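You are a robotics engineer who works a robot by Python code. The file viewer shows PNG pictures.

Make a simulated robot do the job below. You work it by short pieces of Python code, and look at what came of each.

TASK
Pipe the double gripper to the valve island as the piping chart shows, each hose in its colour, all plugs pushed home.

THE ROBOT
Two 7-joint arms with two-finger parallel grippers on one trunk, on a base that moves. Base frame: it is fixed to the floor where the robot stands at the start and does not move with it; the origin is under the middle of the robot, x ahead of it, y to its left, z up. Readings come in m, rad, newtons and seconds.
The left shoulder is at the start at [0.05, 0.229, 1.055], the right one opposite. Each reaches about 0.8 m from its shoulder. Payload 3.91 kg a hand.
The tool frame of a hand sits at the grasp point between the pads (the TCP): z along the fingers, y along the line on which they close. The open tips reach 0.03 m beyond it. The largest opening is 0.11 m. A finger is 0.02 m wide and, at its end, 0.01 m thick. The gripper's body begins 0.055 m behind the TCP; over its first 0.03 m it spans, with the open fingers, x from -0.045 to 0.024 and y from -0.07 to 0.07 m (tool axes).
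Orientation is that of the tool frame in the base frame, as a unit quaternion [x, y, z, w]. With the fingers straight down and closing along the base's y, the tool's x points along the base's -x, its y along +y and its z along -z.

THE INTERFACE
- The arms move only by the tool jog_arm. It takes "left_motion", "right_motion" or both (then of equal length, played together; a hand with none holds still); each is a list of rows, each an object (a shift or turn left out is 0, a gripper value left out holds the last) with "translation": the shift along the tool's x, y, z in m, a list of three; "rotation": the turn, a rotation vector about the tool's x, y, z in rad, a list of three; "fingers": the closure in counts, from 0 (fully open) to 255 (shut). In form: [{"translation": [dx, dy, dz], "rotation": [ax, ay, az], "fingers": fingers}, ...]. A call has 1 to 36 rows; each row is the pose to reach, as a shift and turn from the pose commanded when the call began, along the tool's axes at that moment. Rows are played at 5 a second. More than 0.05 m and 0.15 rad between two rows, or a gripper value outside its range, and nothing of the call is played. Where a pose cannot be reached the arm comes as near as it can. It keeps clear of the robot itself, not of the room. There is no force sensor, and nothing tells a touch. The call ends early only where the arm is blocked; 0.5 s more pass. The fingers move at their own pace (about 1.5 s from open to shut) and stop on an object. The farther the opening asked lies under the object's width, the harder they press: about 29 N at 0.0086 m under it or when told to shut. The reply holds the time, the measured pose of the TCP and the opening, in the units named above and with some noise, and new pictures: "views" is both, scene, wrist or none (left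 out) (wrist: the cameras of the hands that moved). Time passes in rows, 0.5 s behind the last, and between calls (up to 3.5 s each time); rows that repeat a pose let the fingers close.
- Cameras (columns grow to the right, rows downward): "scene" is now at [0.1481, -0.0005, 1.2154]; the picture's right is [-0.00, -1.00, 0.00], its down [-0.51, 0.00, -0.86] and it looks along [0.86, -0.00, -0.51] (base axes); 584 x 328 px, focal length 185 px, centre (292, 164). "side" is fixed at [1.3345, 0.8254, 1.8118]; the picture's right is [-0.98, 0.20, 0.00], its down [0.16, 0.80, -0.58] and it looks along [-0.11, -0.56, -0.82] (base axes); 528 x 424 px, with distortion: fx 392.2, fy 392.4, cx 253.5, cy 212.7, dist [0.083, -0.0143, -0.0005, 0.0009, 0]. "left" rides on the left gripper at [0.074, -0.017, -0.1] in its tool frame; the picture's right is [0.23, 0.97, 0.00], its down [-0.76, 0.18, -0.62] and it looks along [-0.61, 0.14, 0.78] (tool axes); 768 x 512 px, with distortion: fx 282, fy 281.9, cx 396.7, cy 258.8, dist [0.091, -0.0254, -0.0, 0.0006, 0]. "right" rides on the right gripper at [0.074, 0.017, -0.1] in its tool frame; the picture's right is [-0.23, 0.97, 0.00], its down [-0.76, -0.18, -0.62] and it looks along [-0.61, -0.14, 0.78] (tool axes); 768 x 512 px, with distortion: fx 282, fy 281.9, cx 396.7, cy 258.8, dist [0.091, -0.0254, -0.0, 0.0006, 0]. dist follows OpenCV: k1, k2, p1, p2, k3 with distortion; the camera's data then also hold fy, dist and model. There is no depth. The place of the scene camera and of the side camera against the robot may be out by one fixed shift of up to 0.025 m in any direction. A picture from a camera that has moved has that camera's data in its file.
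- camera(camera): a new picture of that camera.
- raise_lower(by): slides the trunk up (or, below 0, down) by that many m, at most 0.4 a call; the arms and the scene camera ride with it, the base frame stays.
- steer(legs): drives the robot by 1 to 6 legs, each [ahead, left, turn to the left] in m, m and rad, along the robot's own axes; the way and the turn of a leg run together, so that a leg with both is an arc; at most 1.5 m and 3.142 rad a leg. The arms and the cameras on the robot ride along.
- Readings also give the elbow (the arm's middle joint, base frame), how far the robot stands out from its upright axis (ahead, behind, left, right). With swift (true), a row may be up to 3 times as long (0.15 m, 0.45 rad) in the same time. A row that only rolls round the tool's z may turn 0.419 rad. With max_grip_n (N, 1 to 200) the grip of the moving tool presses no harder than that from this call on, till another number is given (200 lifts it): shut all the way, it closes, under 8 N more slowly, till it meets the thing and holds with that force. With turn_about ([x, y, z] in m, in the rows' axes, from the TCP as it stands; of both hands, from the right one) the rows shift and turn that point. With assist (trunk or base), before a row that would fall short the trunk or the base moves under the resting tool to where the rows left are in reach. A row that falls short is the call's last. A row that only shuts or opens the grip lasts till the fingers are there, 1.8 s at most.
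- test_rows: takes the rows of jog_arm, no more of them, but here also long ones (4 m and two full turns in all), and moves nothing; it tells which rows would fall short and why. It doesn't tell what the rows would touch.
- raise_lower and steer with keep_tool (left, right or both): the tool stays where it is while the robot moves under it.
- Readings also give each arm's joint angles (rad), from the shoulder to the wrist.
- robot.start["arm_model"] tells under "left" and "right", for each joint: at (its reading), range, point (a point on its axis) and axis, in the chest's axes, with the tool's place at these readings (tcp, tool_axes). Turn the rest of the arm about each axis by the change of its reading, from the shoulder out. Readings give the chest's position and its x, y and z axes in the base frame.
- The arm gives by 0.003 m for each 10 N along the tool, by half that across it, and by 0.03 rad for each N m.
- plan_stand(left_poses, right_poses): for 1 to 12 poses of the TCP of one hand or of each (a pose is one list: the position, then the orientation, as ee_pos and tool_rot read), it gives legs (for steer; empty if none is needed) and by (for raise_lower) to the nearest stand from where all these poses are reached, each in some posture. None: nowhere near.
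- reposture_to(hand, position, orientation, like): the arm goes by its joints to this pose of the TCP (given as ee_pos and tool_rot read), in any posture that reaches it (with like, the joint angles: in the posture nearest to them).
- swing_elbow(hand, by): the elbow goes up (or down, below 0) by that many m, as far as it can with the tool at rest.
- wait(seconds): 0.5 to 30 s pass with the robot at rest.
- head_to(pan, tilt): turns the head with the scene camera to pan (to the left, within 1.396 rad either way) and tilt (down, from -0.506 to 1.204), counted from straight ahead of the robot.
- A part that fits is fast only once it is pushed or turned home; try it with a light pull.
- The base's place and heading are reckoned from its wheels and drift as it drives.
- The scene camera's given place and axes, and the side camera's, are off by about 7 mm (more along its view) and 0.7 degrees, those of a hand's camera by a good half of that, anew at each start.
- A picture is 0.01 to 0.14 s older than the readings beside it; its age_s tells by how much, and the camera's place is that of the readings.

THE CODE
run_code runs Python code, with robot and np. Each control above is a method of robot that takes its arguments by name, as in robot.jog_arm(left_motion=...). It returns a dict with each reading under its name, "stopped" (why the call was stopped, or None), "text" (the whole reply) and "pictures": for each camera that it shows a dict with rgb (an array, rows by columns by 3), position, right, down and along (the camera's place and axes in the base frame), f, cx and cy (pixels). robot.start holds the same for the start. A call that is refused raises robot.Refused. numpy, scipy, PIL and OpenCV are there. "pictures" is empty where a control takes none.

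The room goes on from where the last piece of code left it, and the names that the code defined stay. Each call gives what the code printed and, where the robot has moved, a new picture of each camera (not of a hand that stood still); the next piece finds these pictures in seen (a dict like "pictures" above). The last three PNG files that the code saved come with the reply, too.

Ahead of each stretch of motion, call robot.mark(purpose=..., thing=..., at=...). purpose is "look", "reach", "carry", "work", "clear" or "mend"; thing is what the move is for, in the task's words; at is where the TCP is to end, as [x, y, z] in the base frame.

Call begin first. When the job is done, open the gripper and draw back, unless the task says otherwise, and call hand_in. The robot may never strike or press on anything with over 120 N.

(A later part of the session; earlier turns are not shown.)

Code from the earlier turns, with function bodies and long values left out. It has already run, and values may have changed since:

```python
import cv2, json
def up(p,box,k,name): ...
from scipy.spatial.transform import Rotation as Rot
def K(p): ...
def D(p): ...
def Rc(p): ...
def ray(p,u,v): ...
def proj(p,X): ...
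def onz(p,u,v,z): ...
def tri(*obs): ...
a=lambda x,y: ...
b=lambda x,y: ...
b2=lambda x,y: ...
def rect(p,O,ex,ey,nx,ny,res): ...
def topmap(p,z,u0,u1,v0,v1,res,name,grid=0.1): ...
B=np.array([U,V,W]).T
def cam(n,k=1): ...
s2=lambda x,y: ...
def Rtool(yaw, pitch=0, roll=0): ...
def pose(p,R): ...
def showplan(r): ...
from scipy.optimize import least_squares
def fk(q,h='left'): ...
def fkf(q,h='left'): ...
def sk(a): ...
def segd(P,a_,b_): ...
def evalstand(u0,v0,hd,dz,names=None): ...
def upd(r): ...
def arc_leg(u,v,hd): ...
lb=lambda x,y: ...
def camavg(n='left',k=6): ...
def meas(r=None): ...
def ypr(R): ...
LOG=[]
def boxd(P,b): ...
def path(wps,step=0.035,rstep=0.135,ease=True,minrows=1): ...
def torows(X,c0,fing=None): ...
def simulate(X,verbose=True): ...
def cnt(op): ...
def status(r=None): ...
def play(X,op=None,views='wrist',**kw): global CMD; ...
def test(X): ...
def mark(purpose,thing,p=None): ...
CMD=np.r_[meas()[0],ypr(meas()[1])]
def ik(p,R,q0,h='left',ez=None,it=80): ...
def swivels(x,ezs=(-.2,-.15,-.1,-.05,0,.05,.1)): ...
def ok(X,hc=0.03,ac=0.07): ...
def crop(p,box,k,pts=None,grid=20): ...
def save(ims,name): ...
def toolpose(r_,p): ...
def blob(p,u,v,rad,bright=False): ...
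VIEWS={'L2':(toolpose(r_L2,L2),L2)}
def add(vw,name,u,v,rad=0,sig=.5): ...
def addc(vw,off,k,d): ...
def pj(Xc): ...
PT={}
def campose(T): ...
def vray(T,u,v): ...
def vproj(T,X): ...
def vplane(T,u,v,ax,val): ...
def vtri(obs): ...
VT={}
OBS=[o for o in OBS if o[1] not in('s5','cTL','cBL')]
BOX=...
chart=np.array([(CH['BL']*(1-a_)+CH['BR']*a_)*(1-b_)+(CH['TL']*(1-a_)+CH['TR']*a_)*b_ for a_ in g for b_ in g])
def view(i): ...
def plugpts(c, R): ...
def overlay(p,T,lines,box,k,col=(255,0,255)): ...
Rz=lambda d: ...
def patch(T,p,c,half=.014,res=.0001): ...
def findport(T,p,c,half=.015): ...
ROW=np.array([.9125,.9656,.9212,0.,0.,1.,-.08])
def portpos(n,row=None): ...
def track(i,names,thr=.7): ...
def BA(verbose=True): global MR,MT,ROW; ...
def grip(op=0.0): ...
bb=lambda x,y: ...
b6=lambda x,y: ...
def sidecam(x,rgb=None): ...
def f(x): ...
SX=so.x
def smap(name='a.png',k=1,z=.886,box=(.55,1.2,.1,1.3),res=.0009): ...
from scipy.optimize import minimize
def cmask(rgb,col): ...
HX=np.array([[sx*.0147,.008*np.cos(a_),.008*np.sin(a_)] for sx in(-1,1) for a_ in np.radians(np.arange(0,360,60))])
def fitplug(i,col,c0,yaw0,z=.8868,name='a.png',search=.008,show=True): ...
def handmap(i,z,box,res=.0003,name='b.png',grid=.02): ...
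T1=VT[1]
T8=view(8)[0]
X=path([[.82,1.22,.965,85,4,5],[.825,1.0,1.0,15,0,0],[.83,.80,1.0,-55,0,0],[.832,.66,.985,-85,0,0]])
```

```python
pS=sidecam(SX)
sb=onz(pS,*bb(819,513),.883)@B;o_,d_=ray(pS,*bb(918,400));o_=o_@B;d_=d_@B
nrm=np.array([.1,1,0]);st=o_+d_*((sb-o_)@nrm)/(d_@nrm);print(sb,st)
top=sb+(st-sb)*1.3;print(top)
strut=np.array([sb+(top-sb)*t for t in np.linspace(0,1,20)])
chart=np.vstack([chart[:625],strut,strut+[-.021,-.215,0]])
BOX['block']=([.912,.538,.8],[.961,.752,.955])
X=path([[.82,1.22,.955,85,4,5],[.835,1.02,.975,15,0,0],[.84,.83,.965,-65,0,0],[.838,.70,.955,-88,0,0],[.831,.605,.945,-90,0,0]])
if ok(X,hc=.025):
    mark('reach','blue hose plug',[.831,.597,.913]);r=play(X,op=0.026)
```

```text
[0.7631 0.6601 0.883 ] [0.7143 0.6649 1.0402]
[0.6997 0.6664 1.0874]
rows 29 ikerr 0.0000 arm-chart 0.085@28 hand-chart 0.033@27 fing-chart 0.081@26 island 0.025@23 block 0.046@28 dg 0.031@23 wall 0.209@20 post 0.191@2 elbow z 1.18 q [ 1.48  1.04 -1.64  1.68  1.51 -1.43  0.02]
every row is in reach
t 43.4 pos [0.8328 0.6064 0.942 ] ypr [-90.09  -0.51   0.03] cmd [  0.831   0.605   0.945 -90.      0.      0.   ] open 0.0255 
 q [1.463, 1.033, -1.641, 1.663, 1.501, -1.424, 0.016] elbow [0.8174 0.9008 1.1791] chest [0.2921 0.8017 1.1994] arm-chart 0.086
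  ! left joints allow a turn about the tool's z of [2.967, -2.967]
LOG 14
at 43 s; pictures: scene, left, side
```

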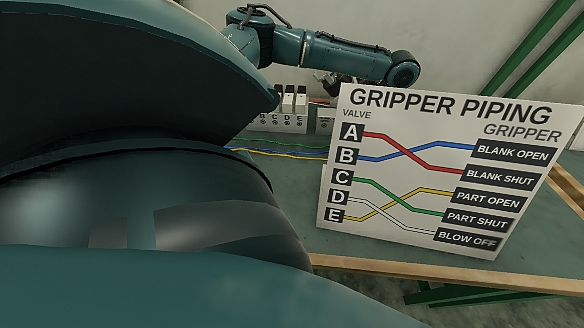

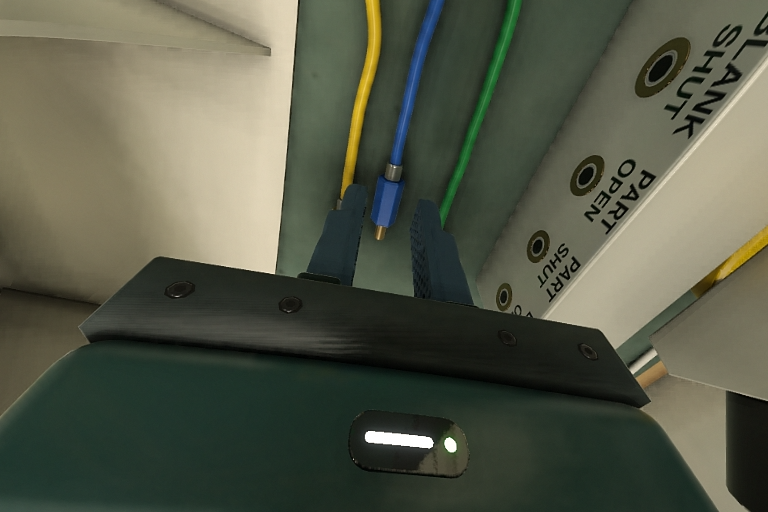

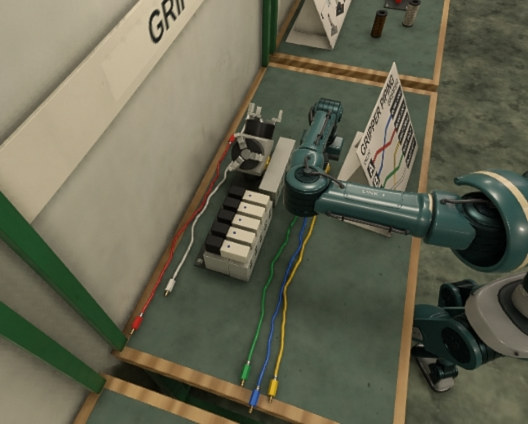

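```python
def cmask(rgb,col):
    h=cv2.cvtColor(rgb,cv2.COLOR_RGB2HSV).astype(float);H,S,Vv=h[...,0]*2,h[...,1]/255,h[...,2]/255
    if col=='blue': return (H>208)&(H<245)&(S>.40)&(Vv>.14)
    if col=='yellow': return (H>35)&(H<62)&(S>.55)&(Vv>.15)
    if col=='green': return (H>110)&(H<160)&(S>.45)&(Vv>.1)
    if col=='red': return ((H>345)|(H<15))&(S>.45)&(Vv>.12)
    if col=='white': return (S<.22)&(Vv>.42)
track(14,['g2','g3','g4','g5']);BA(False)
def offs(i=-1):
    T,_=view(i);c=LOG[i]['cmd'];o=np.r_[T[0]-c[:3],ypr(T[1])-c[3:]];o[3]=(o[3]+180)%360-180;return o
print(offs())
cb,yb=fitplug(14,'blue',(.831,.594),-90)
handmap(14,.883,(.76,.92,.52,.70))
```

```text
g2 0.96 [0.2 1.2]; g3 0.95 [0.6 1.1]; g4 0.96 [0.9 1. ]; g5 0.83 [1.4 0.9]; 
mount [-0.73  3.15 -5.06 -3.49  4.49 -4.39 -0.25  0.79] rms 0.27 max 1.5 (1, 'gtip') 
row [ 0.9117  0.9662  0.9214 -0.0081  0.0001  0.9997 -0.08  ] [0.48 0.52 0.75 1.73 0.47 1.96 0.3 ]
[ 0.0017  0.     -0.0032 -0.1028 -0.57    0.0123]
blue plug [0.832  0.5959 0.8868] yaw -89.4 fit 0.72
at 43 s; pictures: a.png, b.png
```

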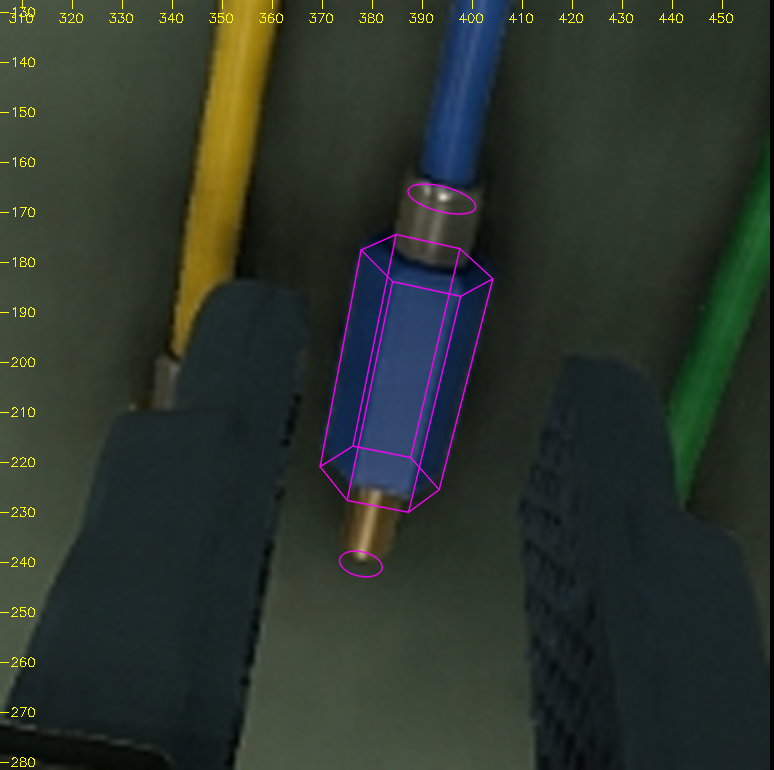

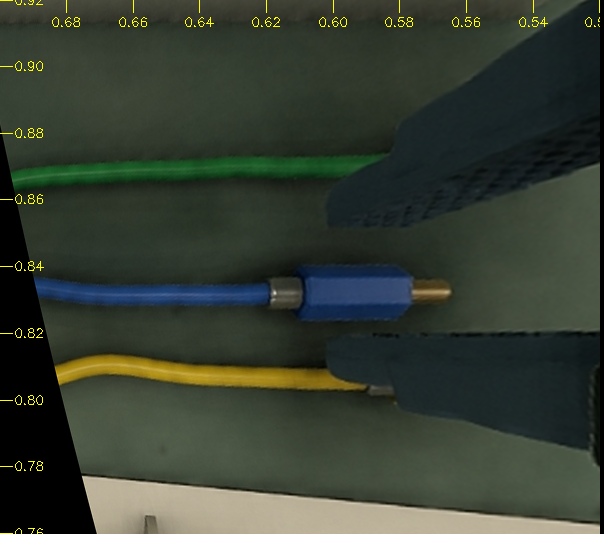

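```python
FER=np.array([[x_,.0047*np.cos(a_),.0047*np.sin(a_)] for x_ in(-.0147,-.023) for a_ in np.radians(np.arange(0,360,30))])
def fitplug(i,col,c0,yaw0,z=.8868,name='a.png',search=.008,show=True):
    T,p=view(i);uv=vproj(T,[c0[0],c0[1],z]);sc=282/np.linalg.norm(campose(T)[0]-[c0[0],c0[1],z]);hw=int(sc*.05)
    box=(max(0,int(uv[0])-hw),max(0,int(uv[1])-hw),int(uv[0])+hw,int(uv[1])+hw);k=4
    m=cmask(cv2.resize(p['rgb'][box[1]:box[3],box[0]:box[2]],None,fx=k,fy=k,interpolation=cv2.INTER_CUBIC),col).astype(np.float32)*2-1
    def cost(x):
        im=np.zeros(m.shape,np.uint8);c=np.array([x[0]*1e-3,x[1]*1e-3,z]);R=Rz(x[2])
        for Pn,val in((HX,255),(FER,0)):
            if val==0 and (campose(T)[0]-c)@R[:,0]>-.015: continue
            q=(vproj(T,Pn@R.T+c)-box[:2]+.5)*k-.5;cv2.fillConvexPoly(im,cv2.convexHull((q*16).astype(np.int32)),val,cv2.LINE_AA,4)
        return -(im*m).sum()/max(1,im.sum())
    best=min(([c0[0]*1e3+a1,c0[1]*1e3+a2,yaw0+a3] for a1 in np.linspace(-search,search,7)*1e3 for a2 in np.linspace(-search,search,7)*1e3 for a3 in(-16,-8,0,8,16)),key=cost)
    so=minimize(cost,best,method='Nelder-Mead',options=dict(initial_simplex=np.array(best)+np.vstack([np.zeros(3),np.diag([1.5,1.5,4])]),xatol=.02,fatol=1e-4))
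    c=np.array([so.x[0]*1e-3,so.x[1]*1e-3,z]);print(col,'plug',c,'yaw %.1f'%so.x[2],'fit %.2f'%-so.fun)
    if show: save(overlay(p,T,plugpts(c,Rz(so.x[2])),box,max(2,int(900/(2*hw)))),name)
    return c,so.x[2]
cb,yb=fitplug(14,'blue',(.831,.594),-90)
def graspcmd(c,yaw,off): return np.r_[c-Rz(yaw)[:,0]*.003+[0,0,.025],yaw,0,0]-off
G=graspcmd(cb,yb,offs());print(G)
X=path([G],step=.018)
if ok(X,hc=.025):
    r=play(X,op=0.024,views='none');r=grip(0.0);print(offs())
X=path([[.835,.605,.94,-75,0,0],[.845,.65,.95,-30,0,0],[.858,.7262,.949,0.4,0,0]]);test(X)
save([crop(LOG[4]['pic'],(350,160,430,280),8),crop(LOG[-1]['pic'],(350,160,430,280),8)],'b.png')
```

```text
blue plug [0.832  0.5976 0.8868] yaw -89.5 fit 0.86
[  0.8303   0.6005   0.915  -89.3877   0.57    -0.0123]
rows 2 ikerr 0.0000 arm-chart 0.084@0 hand-chart 0.034@1 fing-chart 0.090@1 island 0.107@1 block 0.019@1 dg 0.044@0 wall 0.229@0 post 0.576@0 elbow z 1.17 q [ 1.42  1.01 -1.66  1.64  1.47 -1.35  0.03]
every row is in reach
t 44.4 pos [0.8324 0.6022 0.9127] ypr [-89.16  -0.1    0.06] cmd [  0.8303   0.6005   0.915  -89.3877   0.57    -0.0123] open 0.0238 
 q [1.403, 1.011, -1.653, 1.632, 1.466, -1.356, 0.033] elbow [0.8165 0.8953 1.1675] chest [0.2921 0.8017 1.1994] arm-chart 0.086
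  ! left joints allow a turn about the tool's z of [2.967, -2.967]
LOG 15
t 45.2 pos [0.8324 0.6023 0.9129] ypr [-89.16   0.53   0.22] cmd [  0.8303   0.6005   0.915  -89.3877   0.57    -0.0123] open 0.0148 
 q [1.401, 1.016, -1.651, 1.639, 1.463, -1.347, 0.033] elbow [0.8165 0.8968 1.1674] chest [0.2921 0.8017 1.1994] arm-chart 0.086
  ! left joints allow a turn about the tool's z of [2.967, -2.967]
LOG 16
[ 0.0019  0.0006 -0.0022  0.2668 -0.0407  0.1425]
rows 13 ikerr 0.0000 arm-chart 0.085@0 hand-chart 0.026@7 fing-chart 0.090@7 island 0.016@11 block 0.025@0 dg 0.025@4 wall 0.210@4 post 0.447@12 elbow z 1.19 q [ 1.43  1.41 -1.61  1.88  1.5  -1.41  1.43]
every row is in reach
at 45 s; pictures: scene, left, side, a.png, b.png
```

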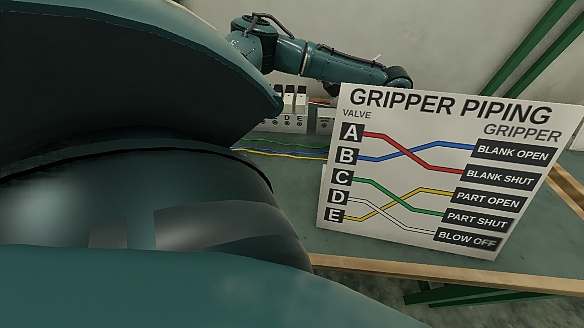

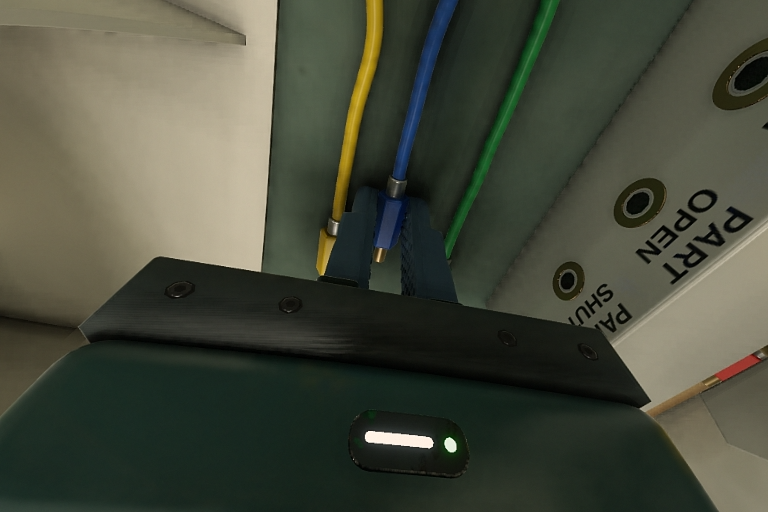

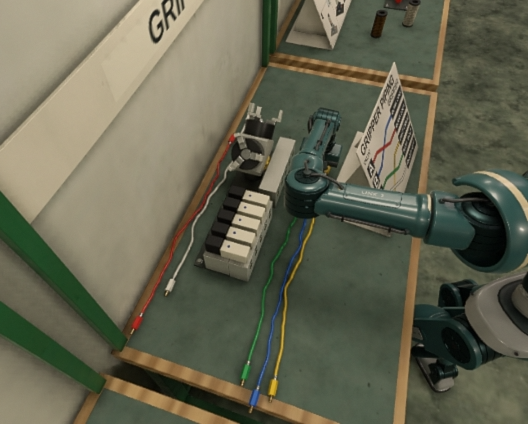

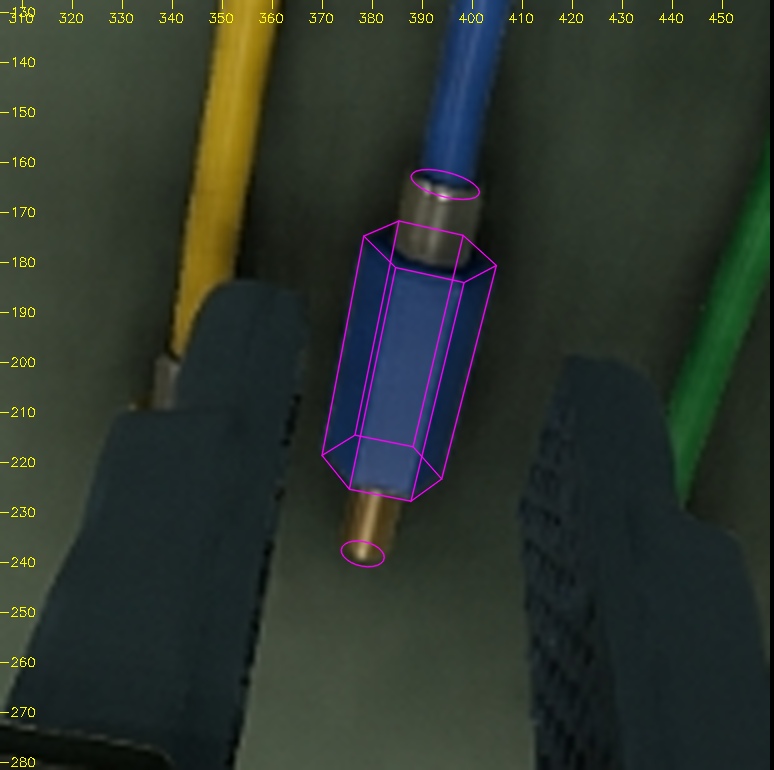

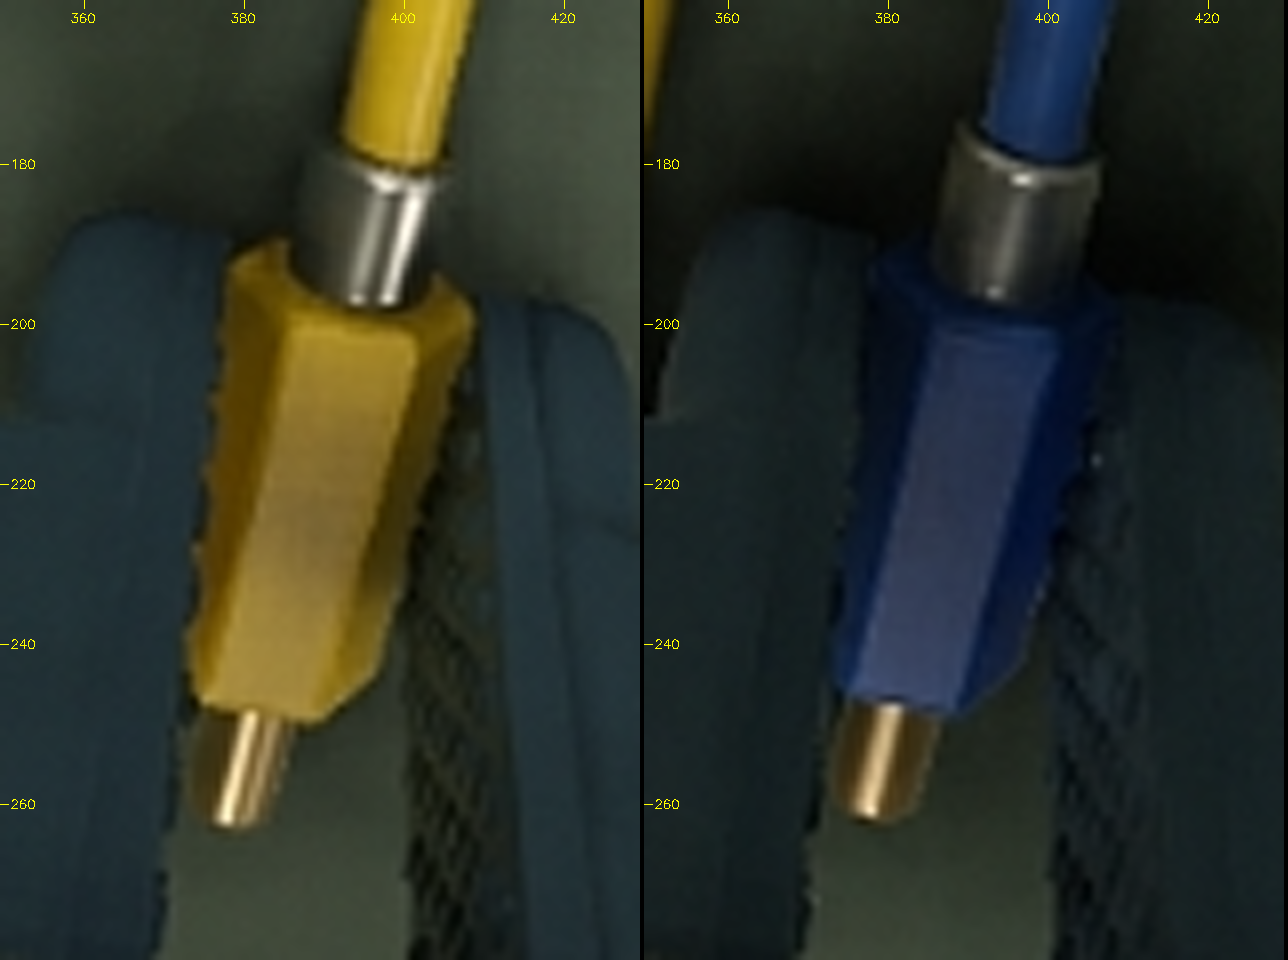

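```python
def precmd(port,hz,off,gap=.011,tipx=.032):
    p=portpos(port);yaw=np.degrees(-ROW[3]);return np.r_[p-Rz(yaw)[:,0]*(gap+tipx)+[0,0,hz],yaw,0,0]-off
off=np.array([.0017,.0005,-.002,0.1,0,0])
Pp=precmd('g1',.0258,off);print(Pp)
X=path([[.835,.605,.94,-75,0,0],[.845,.65,.95,-30,0,0],[.857,.722,.949,0,0,0],Pp])
if ok(X,hc=.02):
    mark('carry','blue hose plug to BLANK OPEN',Pp);r=play(X)
save(crop(LOG[-1]['pic'],(280,160,600,330),4.5),'b.png')
p_=smap()
```

```text
[0.8689 0.7255 0.9492 0.3656 0.     0.    ]
rows 14 ikerr 0.0000 arm-chart 0.085@0 hand-chart 0.026@7 fing-chart 0.090@7 island 0.014@13 block 0.025@0 dg 0.025@4 wall 0.210@4 post 0.443@13 elbow z 1.19 q [ 1.43  1.4  -1.61  1.83  1.5  -1.41  1.39]
every row is in reach
t 48.4 pos [0.8707 0.7268 0.9479] ypr [ 0.65 -0.06  0.22] cmd [0.8689 0.7255 0.9492 0.3656 0.     0.    ] open 0.0148 
 q [1.412, 1.405, -1.6, 1.826, 1.496, -1.401, 1.389] elbow [0.7936 1.0113 1.1915] chest [0.2915 0.7999 1.2034] arm-chart 0.124
  ! left joints allow a turn about the tool's z of [4.363, -1.571]
LOG 17
at 49 s; pictures: scene, left, side, b.png, a.png
```

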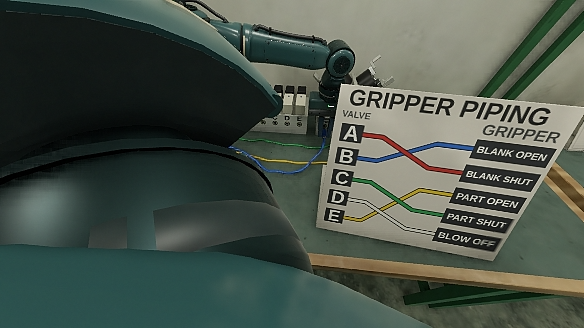

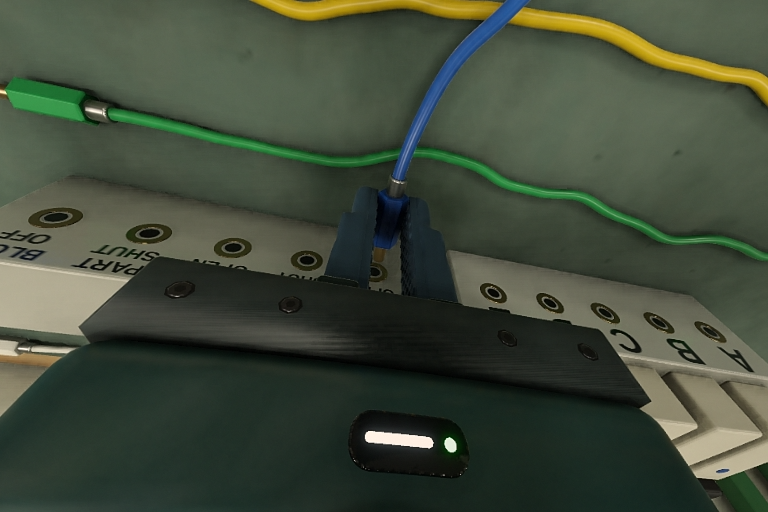

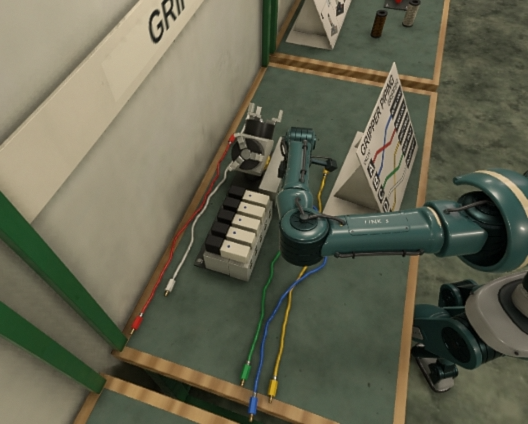

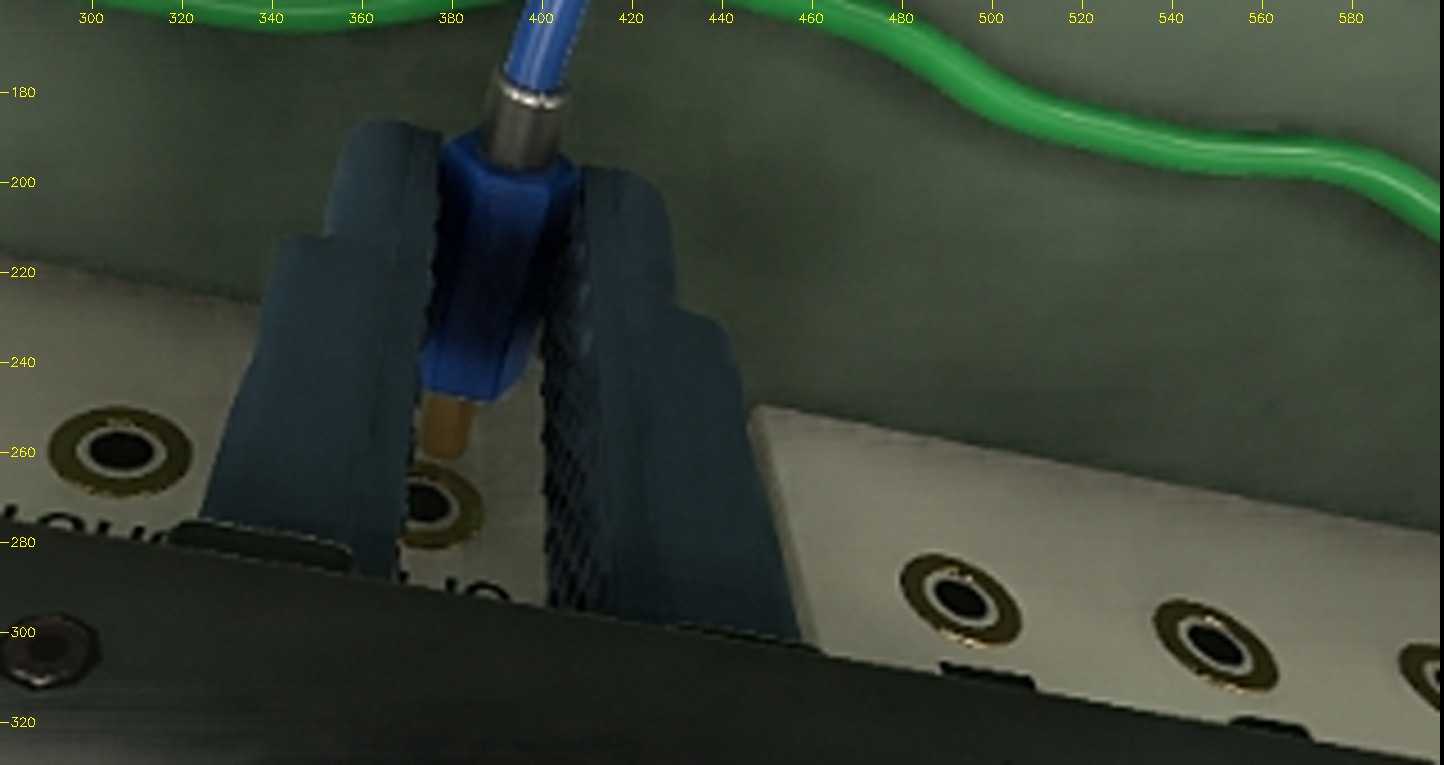

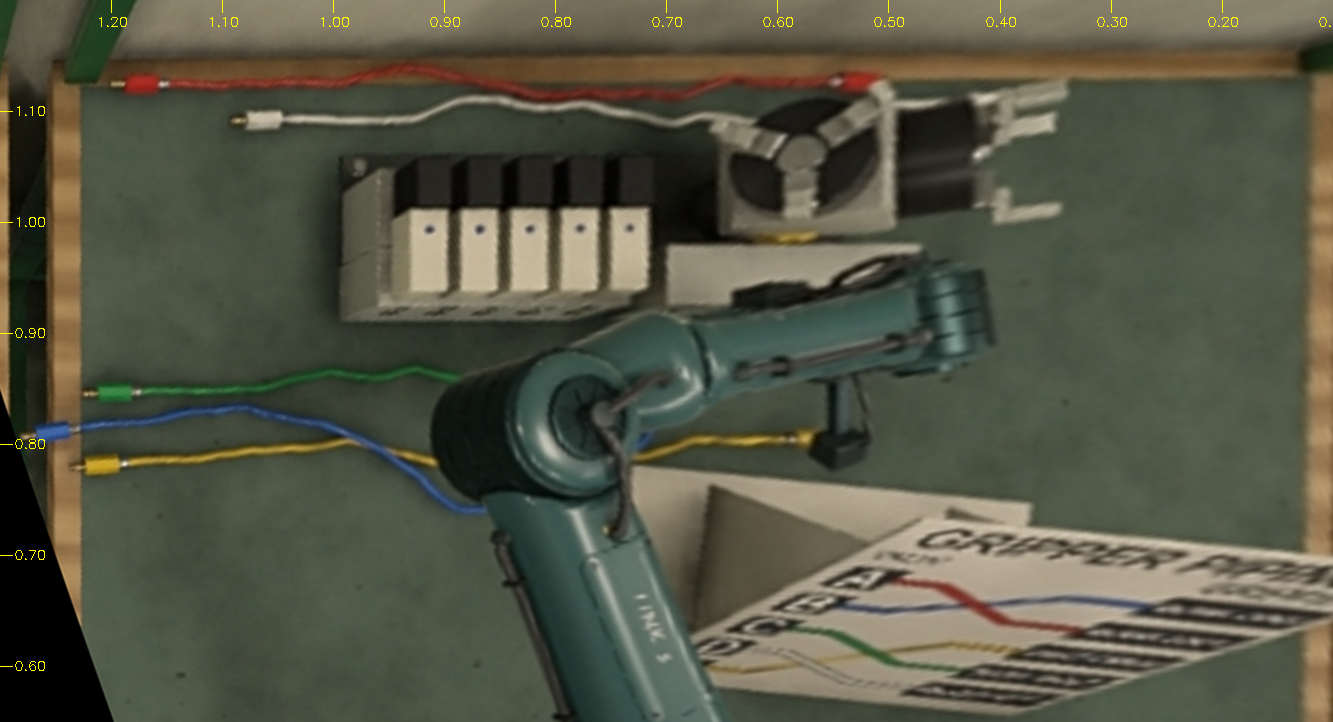

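```python
track(17,['A','B','C','D','E','g2','g3','g4','g5']);BA(False)
T,p=view(17);print(offs(17))
print('port in tool',(portpos('g1')-T[0])@T[1])
Tt=(np.zeros(3),np.eye(3))
def inhand(c,pitch=0,yaw=0):
    R=Rot.from_euler('zy',[yaw,pitch],degrees=True).as_matrix()@np.diag([-1,1,-1.]);return plugpts(np.array(c),R)
ring=lambda n:[portpos(n)+np.array([[0,r_*np.cos(a_),r_*np.sin(a_)] for a_ in np.radians(np.arange(0,361,10))]) for r_ in(.004,.009)]
o1=overlay(p,Tt,inhand([-.004,0,.0258]),(350,165,425,295),9)
o2=overlay(p,T,ring('g1'),(350,165,425,295),9)
save([o1,o2],'a.png')
```

```text
A 0.88 [0. 0.]; B 0.89 [-0.1  0. ]; C 0.91 [-0.1  0. ]; D 0.92 [-0.2  0. ]; E 0.92 [-0.2  0.1]; g2 0.95 [-0.1  0.2]; g3 0.95 [-0.1  0.2]; g4 0.96 [0.  0.2]; g5 0.94 [0.1 0.1]; 
mount [-0.7   3.21 -5.09 -3.46  4.17 -4.39 -0.25  0.8 ] rms 0.25 max 1.5 (1, 'gtip') 
row [ 0.9117  0.9662  0.9214 -0.0083  0.0001  0.9997 -0.08  ] [0.46 0.5  0.71 1.63 0.46 1.84 0.22]
[ 0.0024  0.0012 -0.0017  0.2253 -0.0533  0.2159]
port in tool [-0.0424 -0.0009  0.026 ]
at 49 s; pictures: a.png
```

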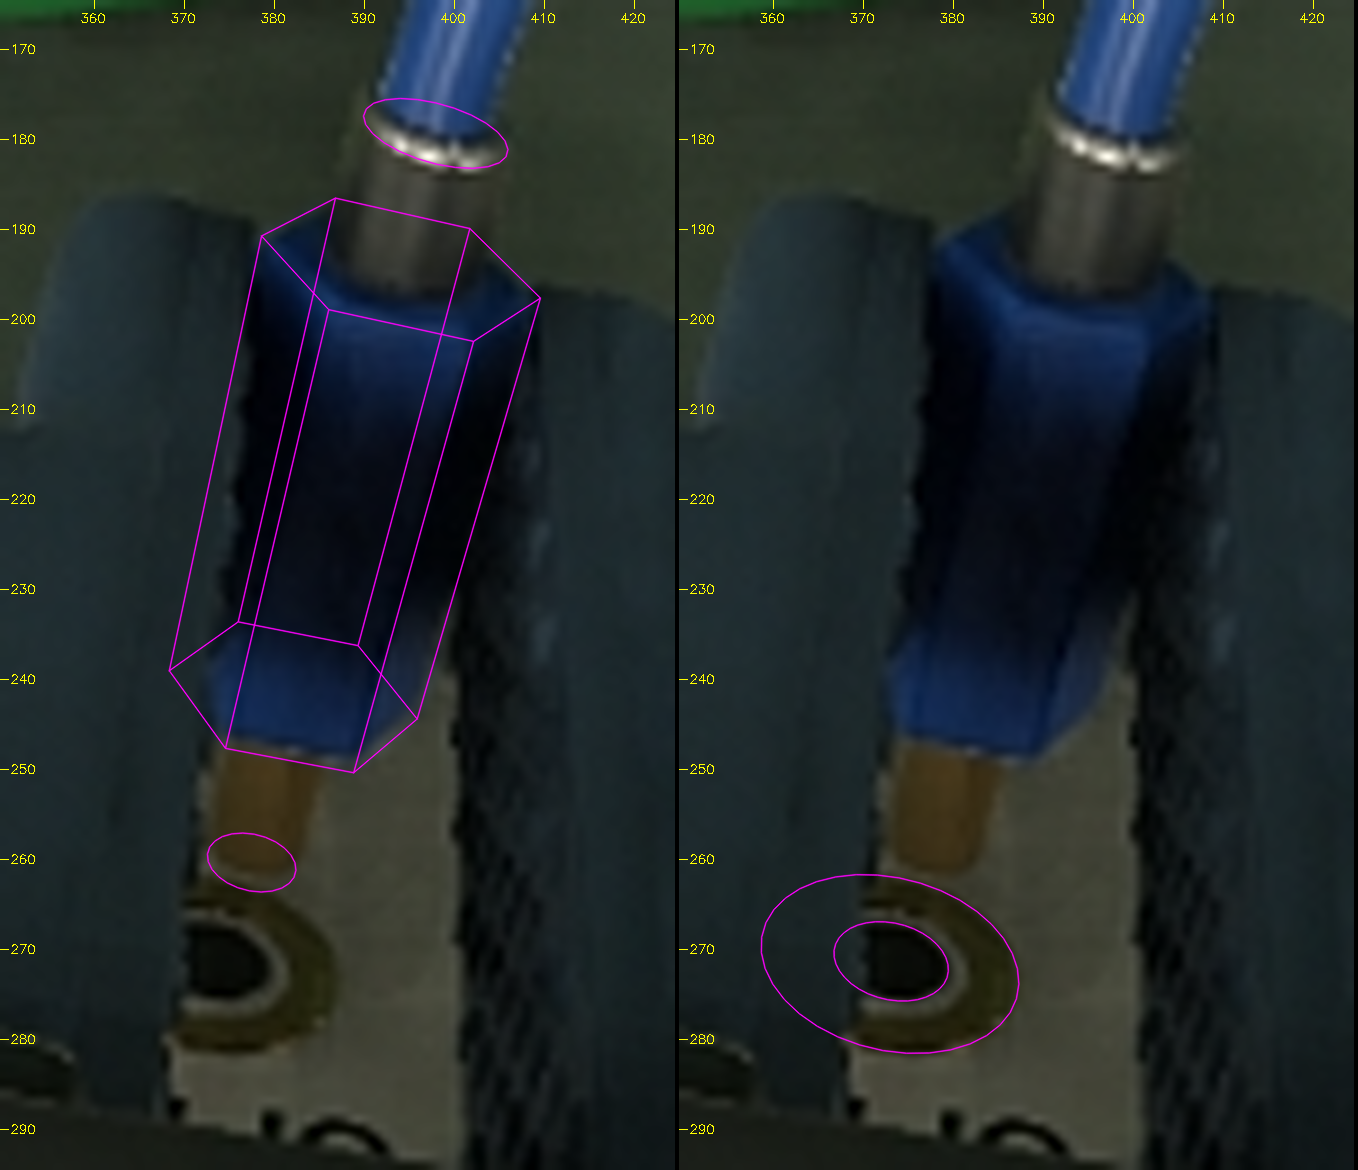

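```python
def tooldelta(d,base=None):
    base=CMD if base is None else base
    return np.r_[base[:3]+Rtool(*base[3:])@np.array(d),base[3:]]
a1=tooldelta([-.005,-.001,.0001]);a2=tooldelta([-.0242,-.001,.0001])
X=np.array([a1]+[a1+(a2-a1)*t for t in(.25,.5,.75,1)])
mark('work','push blue plug into BLANK OPEN',a2);r=play(X)
def check(port,vis,c=(-.0035,0.0002,.0258),name='a.png'):
    i=len(LOG)-1;track(i,vis);refine(i);T,p=view(i)
    pt=(portpos(port)-T[0])@T[1];print('port in tool',pt,'off',offs(i),'shoulder gap %.1f mm'%((c[0]-.0147-pt[0])*1e3))
    save([crop(p,(345,165,425,295),8),overlay(p,Tt,inhand(c),(345,165,425,295),8)],name);return pt
def refine(i):
    T0_=VIEWS[i][0];ob=[o for o in OBS if o[0]==i and o[1] in PT]
    if not ob: return
    def f(x):
        T=(T0_[0]+x[:3]*1e-3,T0_[1]@Rot.from_rotvec(x[3:]*1e-3).as_matrix())
        return np.r_[((vproj(T,np.array([PT[o[1]] for o in ob]))-np.array([o[2:4] for o in ob]))/.3).ravel(),x[:3]/.7,x[3:]/1.]
    x=least_squares(f,np.zeros(6),loss='soft_l1',f_scale=2).x;VT[i]=(T0_[0]+x[:3]*1e-3,T0_[1]@Rot.from_rotvec(x[3:]*1e-3).as_matrix())
pt=check('g1',['A','B','C','D','E','g2','g3','g4','g5'])
```

```text
t 50.0 pos [0.8903 0.7265 0.9462] ypr [ 0.43 -0.45  0.36] cmd [0.8931 0.7246 0.9491 0.3656 0.     0.    ] open 0.0148 
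 q [1.408, 1.379, -1.592, 1.735, 1.517, -1.408, 1.318] elbow [0.7968 1.0045 1.1888] chest [0.2917 0.8005 1.2015] arm-chart 0.141
  ! left joints allow a turn about the tool's z of [4.189, -1.571]
LOG 18
A 0.83 [ 0.  -1.4]; B 0.87 [-0.2 -1.3]; C 0.87 [-0.2 -1.2]; D 0.91 [-0.3 -1.1]; E 0.90 [-0.4 -1.1]; g2 0.93 [-0.5 -0.6]; g3 0.95 [-0.6 -0.7]; g4 0.94 [-0.6 -0.7]; g5 0.81 [-0.5 -0.8]; 
port in tool [-0.0236 -0.0001  0.0262] off [-0.0029  0.0014 -0.0013  0.0144 -0.4577  0.4093] shoulder gap 5.4 mm
at 50 s; pictures: scene, left, side, a.png
```

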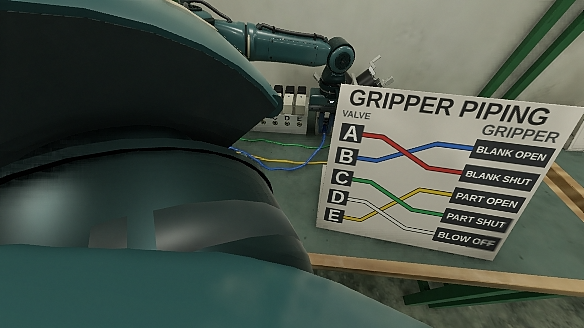

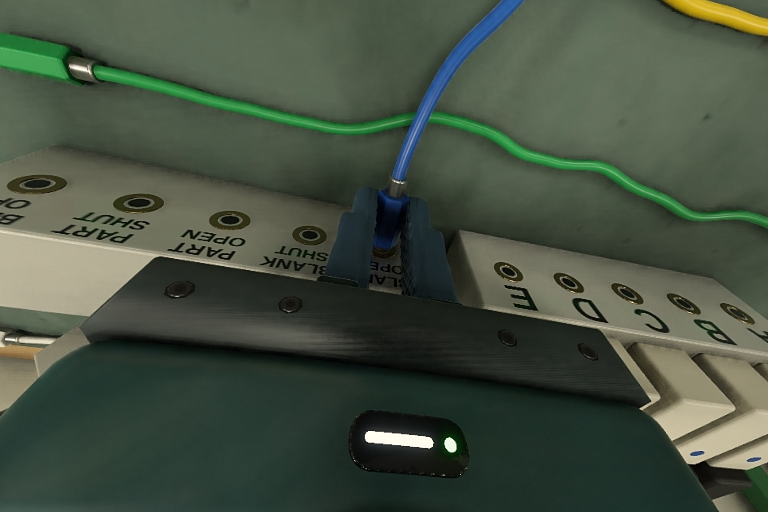

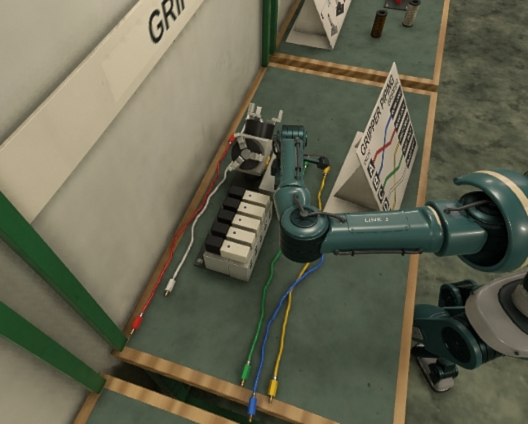

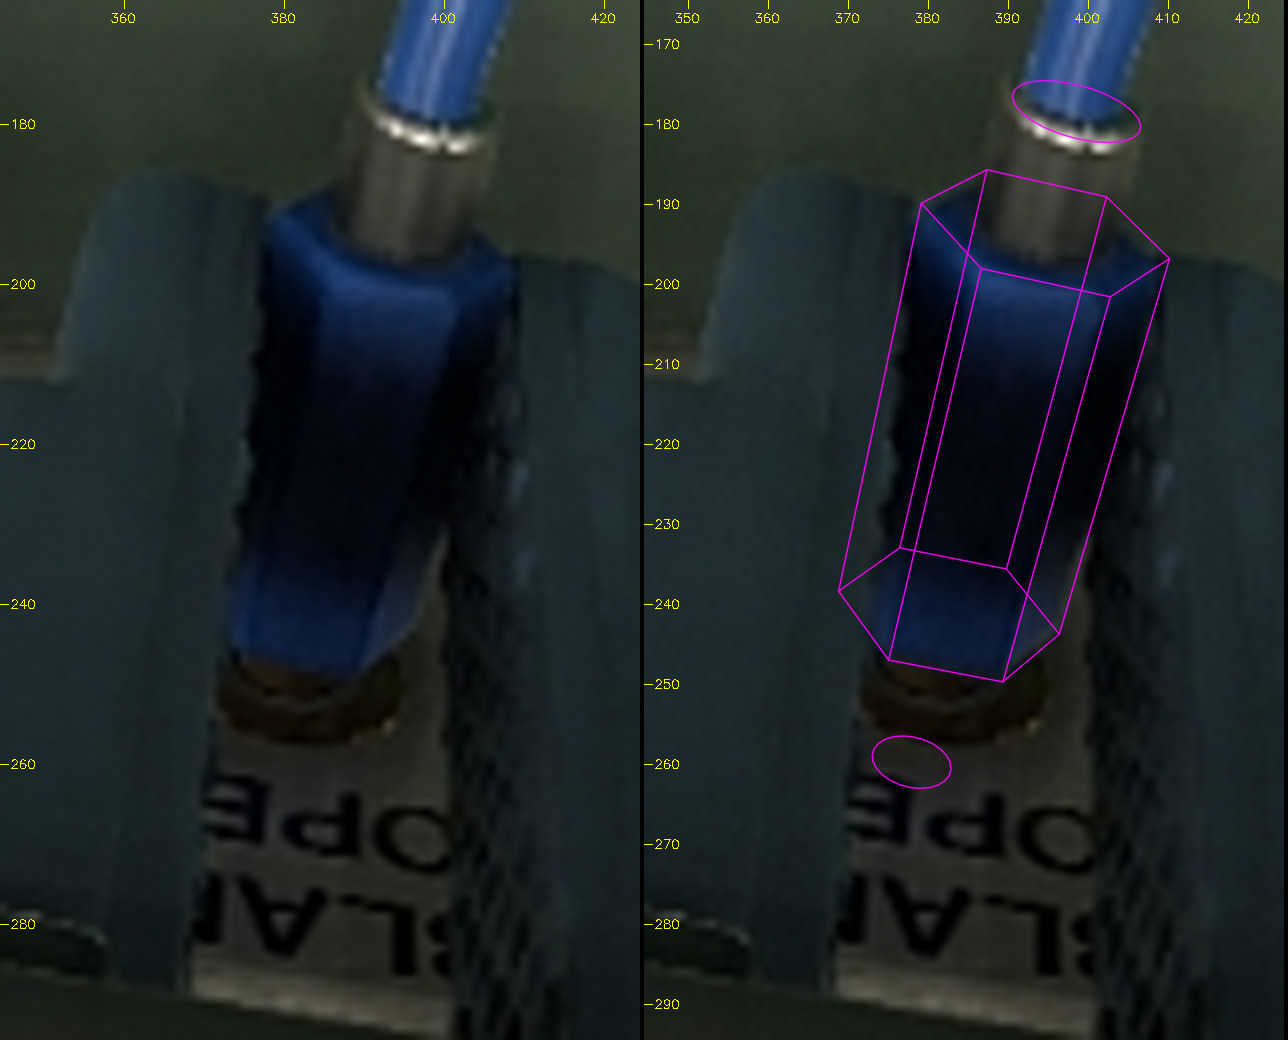

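```python
a2=tooldelta([-.006,0,0]);X=np.array([CMD+(a2-CMD)*t for t in(.33,.67,1)])
r=play(X)
pt=check('g1',['A','B','C','D','E','g2','g3','g4'])
```

```text
t 50.9 pos [0.8945 0.7263 0.9483] ypr [ 0.43 -0.84  0.49] cmd [0.8991 0.7247 0.9491 0.3656 0.     0.    ] open 0.0148 
 q [1.407, 1.372, -1.588, 1.709, 1.524, -1.412, 1.299] elbow [0.7975 1.0024 1.1886] chest [0.2916 0.8005 1.2015] arm-chart 0.146
  ! left joints allow a turn about the tool's z of [4.189, -1.571]
LOG 19
A 0.73 [ 2.6 -2. ]; B 0.83 [ 2.3 -1.8]; C 0.88 [ 1.9 -1.7]; D 0.89 [ 1.5 -1.7]; E 0.91 [ 1.  -1.6]; g2 0.93 [ 0.  -1.4]; g3 0.95 [-0.4 -1.4]; g4 0.93 [-0.8 -1.4]; 
port in tool [-0.0185 -0.      0.0262] off [-0.0036  0.0013 -0.0012 -0.0092 -0.704   0.5499] shoulder gap 0.3 mm
at 51 s; pictures: scene, left, side, a.png
```

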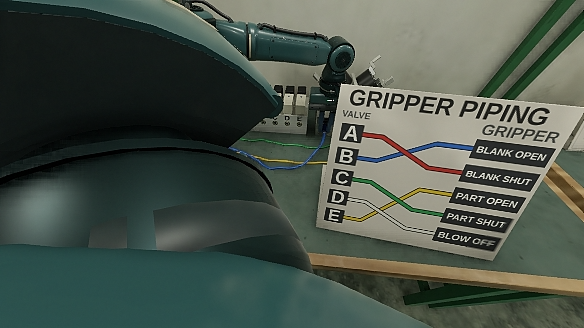

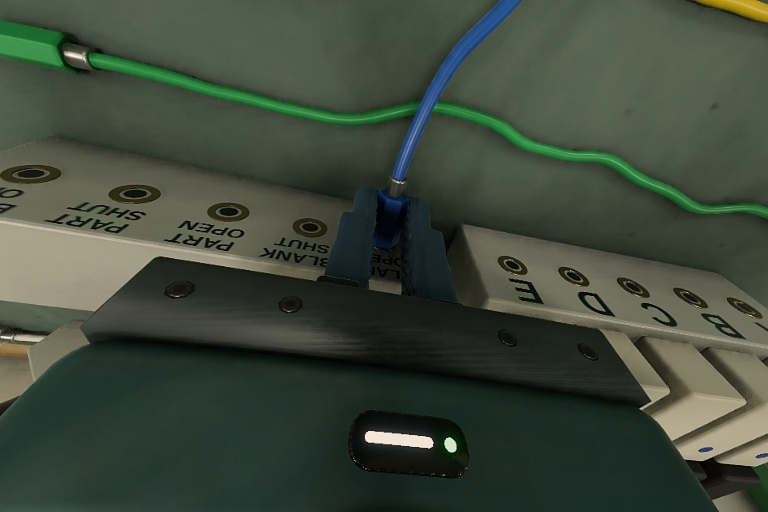

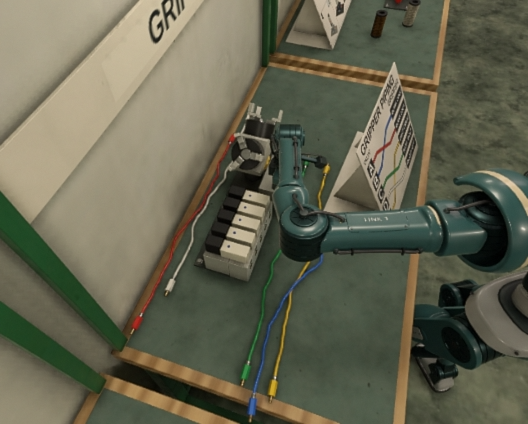

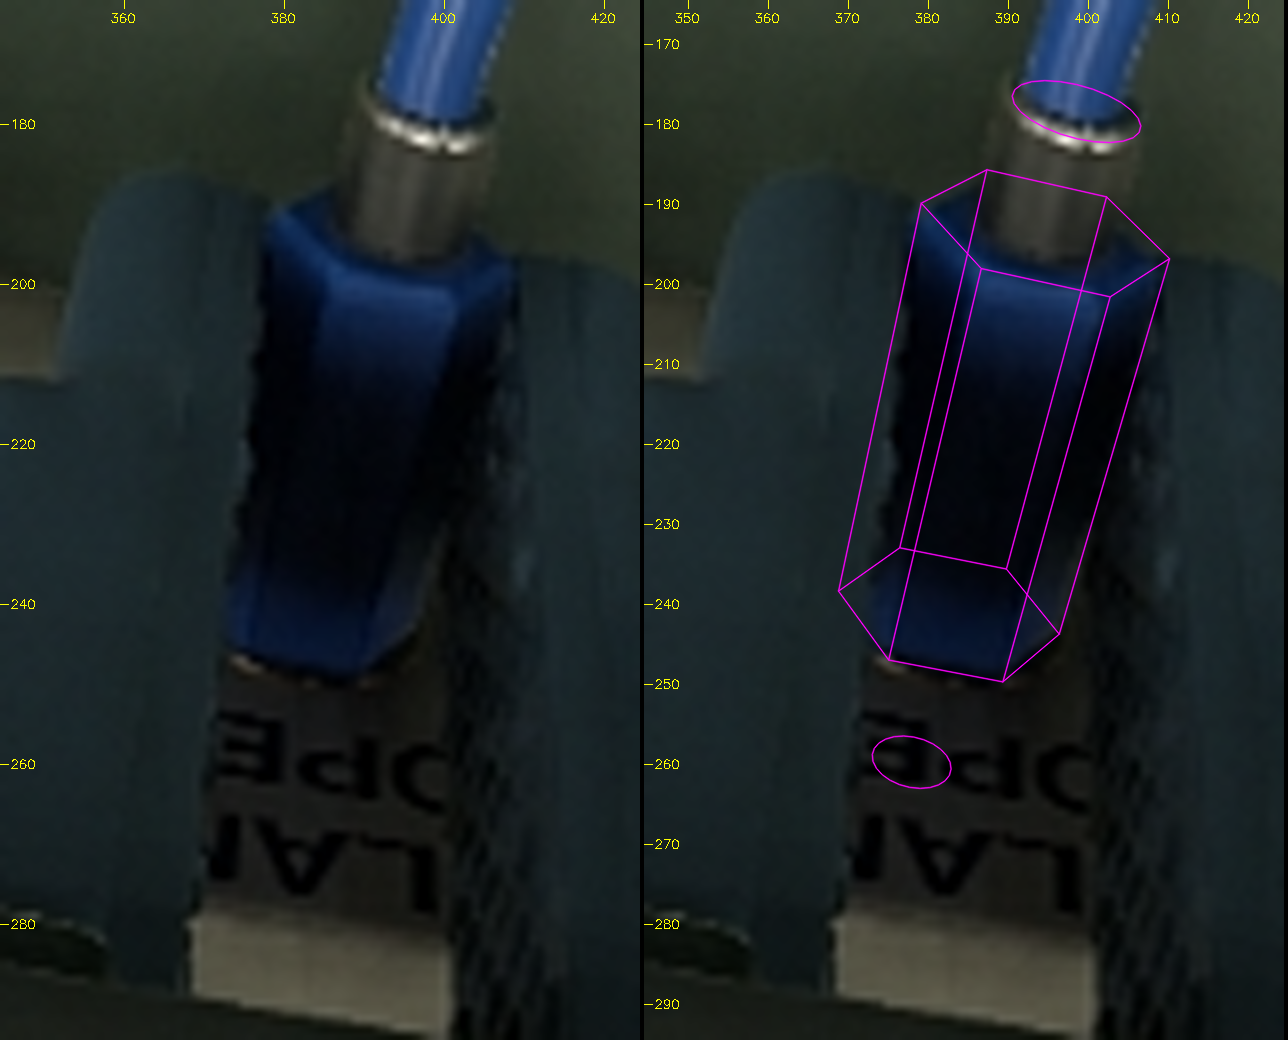

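```python
a2=tooldelta([-.003,0,0]);r=play(np.array([(CMD+a2)/2,a2]))
pt=check('g1',['A','B','C','D','E','g2','g3','g4'],name='a.png')
o=offs();print(o)
back=(0.0024-o[0])+0.0015;print(back)
a2=tooldelta([back,0,0]);r=play(np.array([(CMD+a2)/2,a2]))
pt=check('g1',['A','B','C','D','E','g2','g3','g4'],name='b.png')
```

```text
t 52.0 pos [0.8946 0.7263 0.9483] ypr [ 0.43 -0.98  0.58] cmd [0.9021 0.7247 0.9491 0.3656 0.     0.    ] open 0.0148 
 q [1.407, 1.368, -1.587, 1.7, 1.529, -1.415, 1.292] elbow [0.7964 1.0021 1.19  ] chest [0.2902 0.8013 1.2028] arm-chart 0.146
  ! left joints allow a turn about the tool's z of [4.189, -1.571]
LOG 20
A 0.74 [ 2.6 -0.6]; B 0.82 [ 2.2 -0.5]; C 0.87 [ 1.7 -0.4]; D 0.89 [ 1.3 -0.3]; E 0.90 [ 1.  -0.3]; g2 0.94 [0.3 0. ]; g3 0.95 [ 0.1 -0.1]; g4 0.94 [ 0.  -0.1]; 
port in tool [-0.0184  0.0001  0.0261] off [-0.0064  0.0011 -0.0013 -0.0322 -0.9519  0.6534] shoulder gap 0.2 mm
[-0.0064  0.0011 -0.0013 -0.0322 -0.9519  0.6534]
0.010321499462121892
t 52.6 pos [0.8942 0.7263 0.9478] ypr [0.43 0.25 0.42] cmd [0.8918 0.7246 0.9491 0.3656 0.     0.    ] open 0.0148 
 q [1.405, 1.379, -1.585, 1.73, 1.504, -1.407, 1.319] elbow [0.7977 1.0036 1.1896] chest [0.2927 0.7996 1.2031] arm-chart 0.143
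  ! left joints allow a turn about the tool's z of [4.189, -1.571]
LOG 21
A 0.75 [ 1.5 -1. ]; B 0.86 [ 1.4 -1. ]; C 0.88 [ 1.1 -1. ]; D 0.90 [ 0.8 -1. ]; E 0.92 [ 0.5 -1.1]; g2 0.93 [-0.5 -1.1]; g3 0.95 [-1.  -1.2]; g4 0.93 [-1.5 -1.3]; 
port in tool [-0.0184 -0.      0.026 ] off [ 0.0033  0.0013 -0.0017  0.1783  0.227   0.4298] shoulder gap 0.2 mm
at 53 s; pictures: scene, side, a.png, b.png
```

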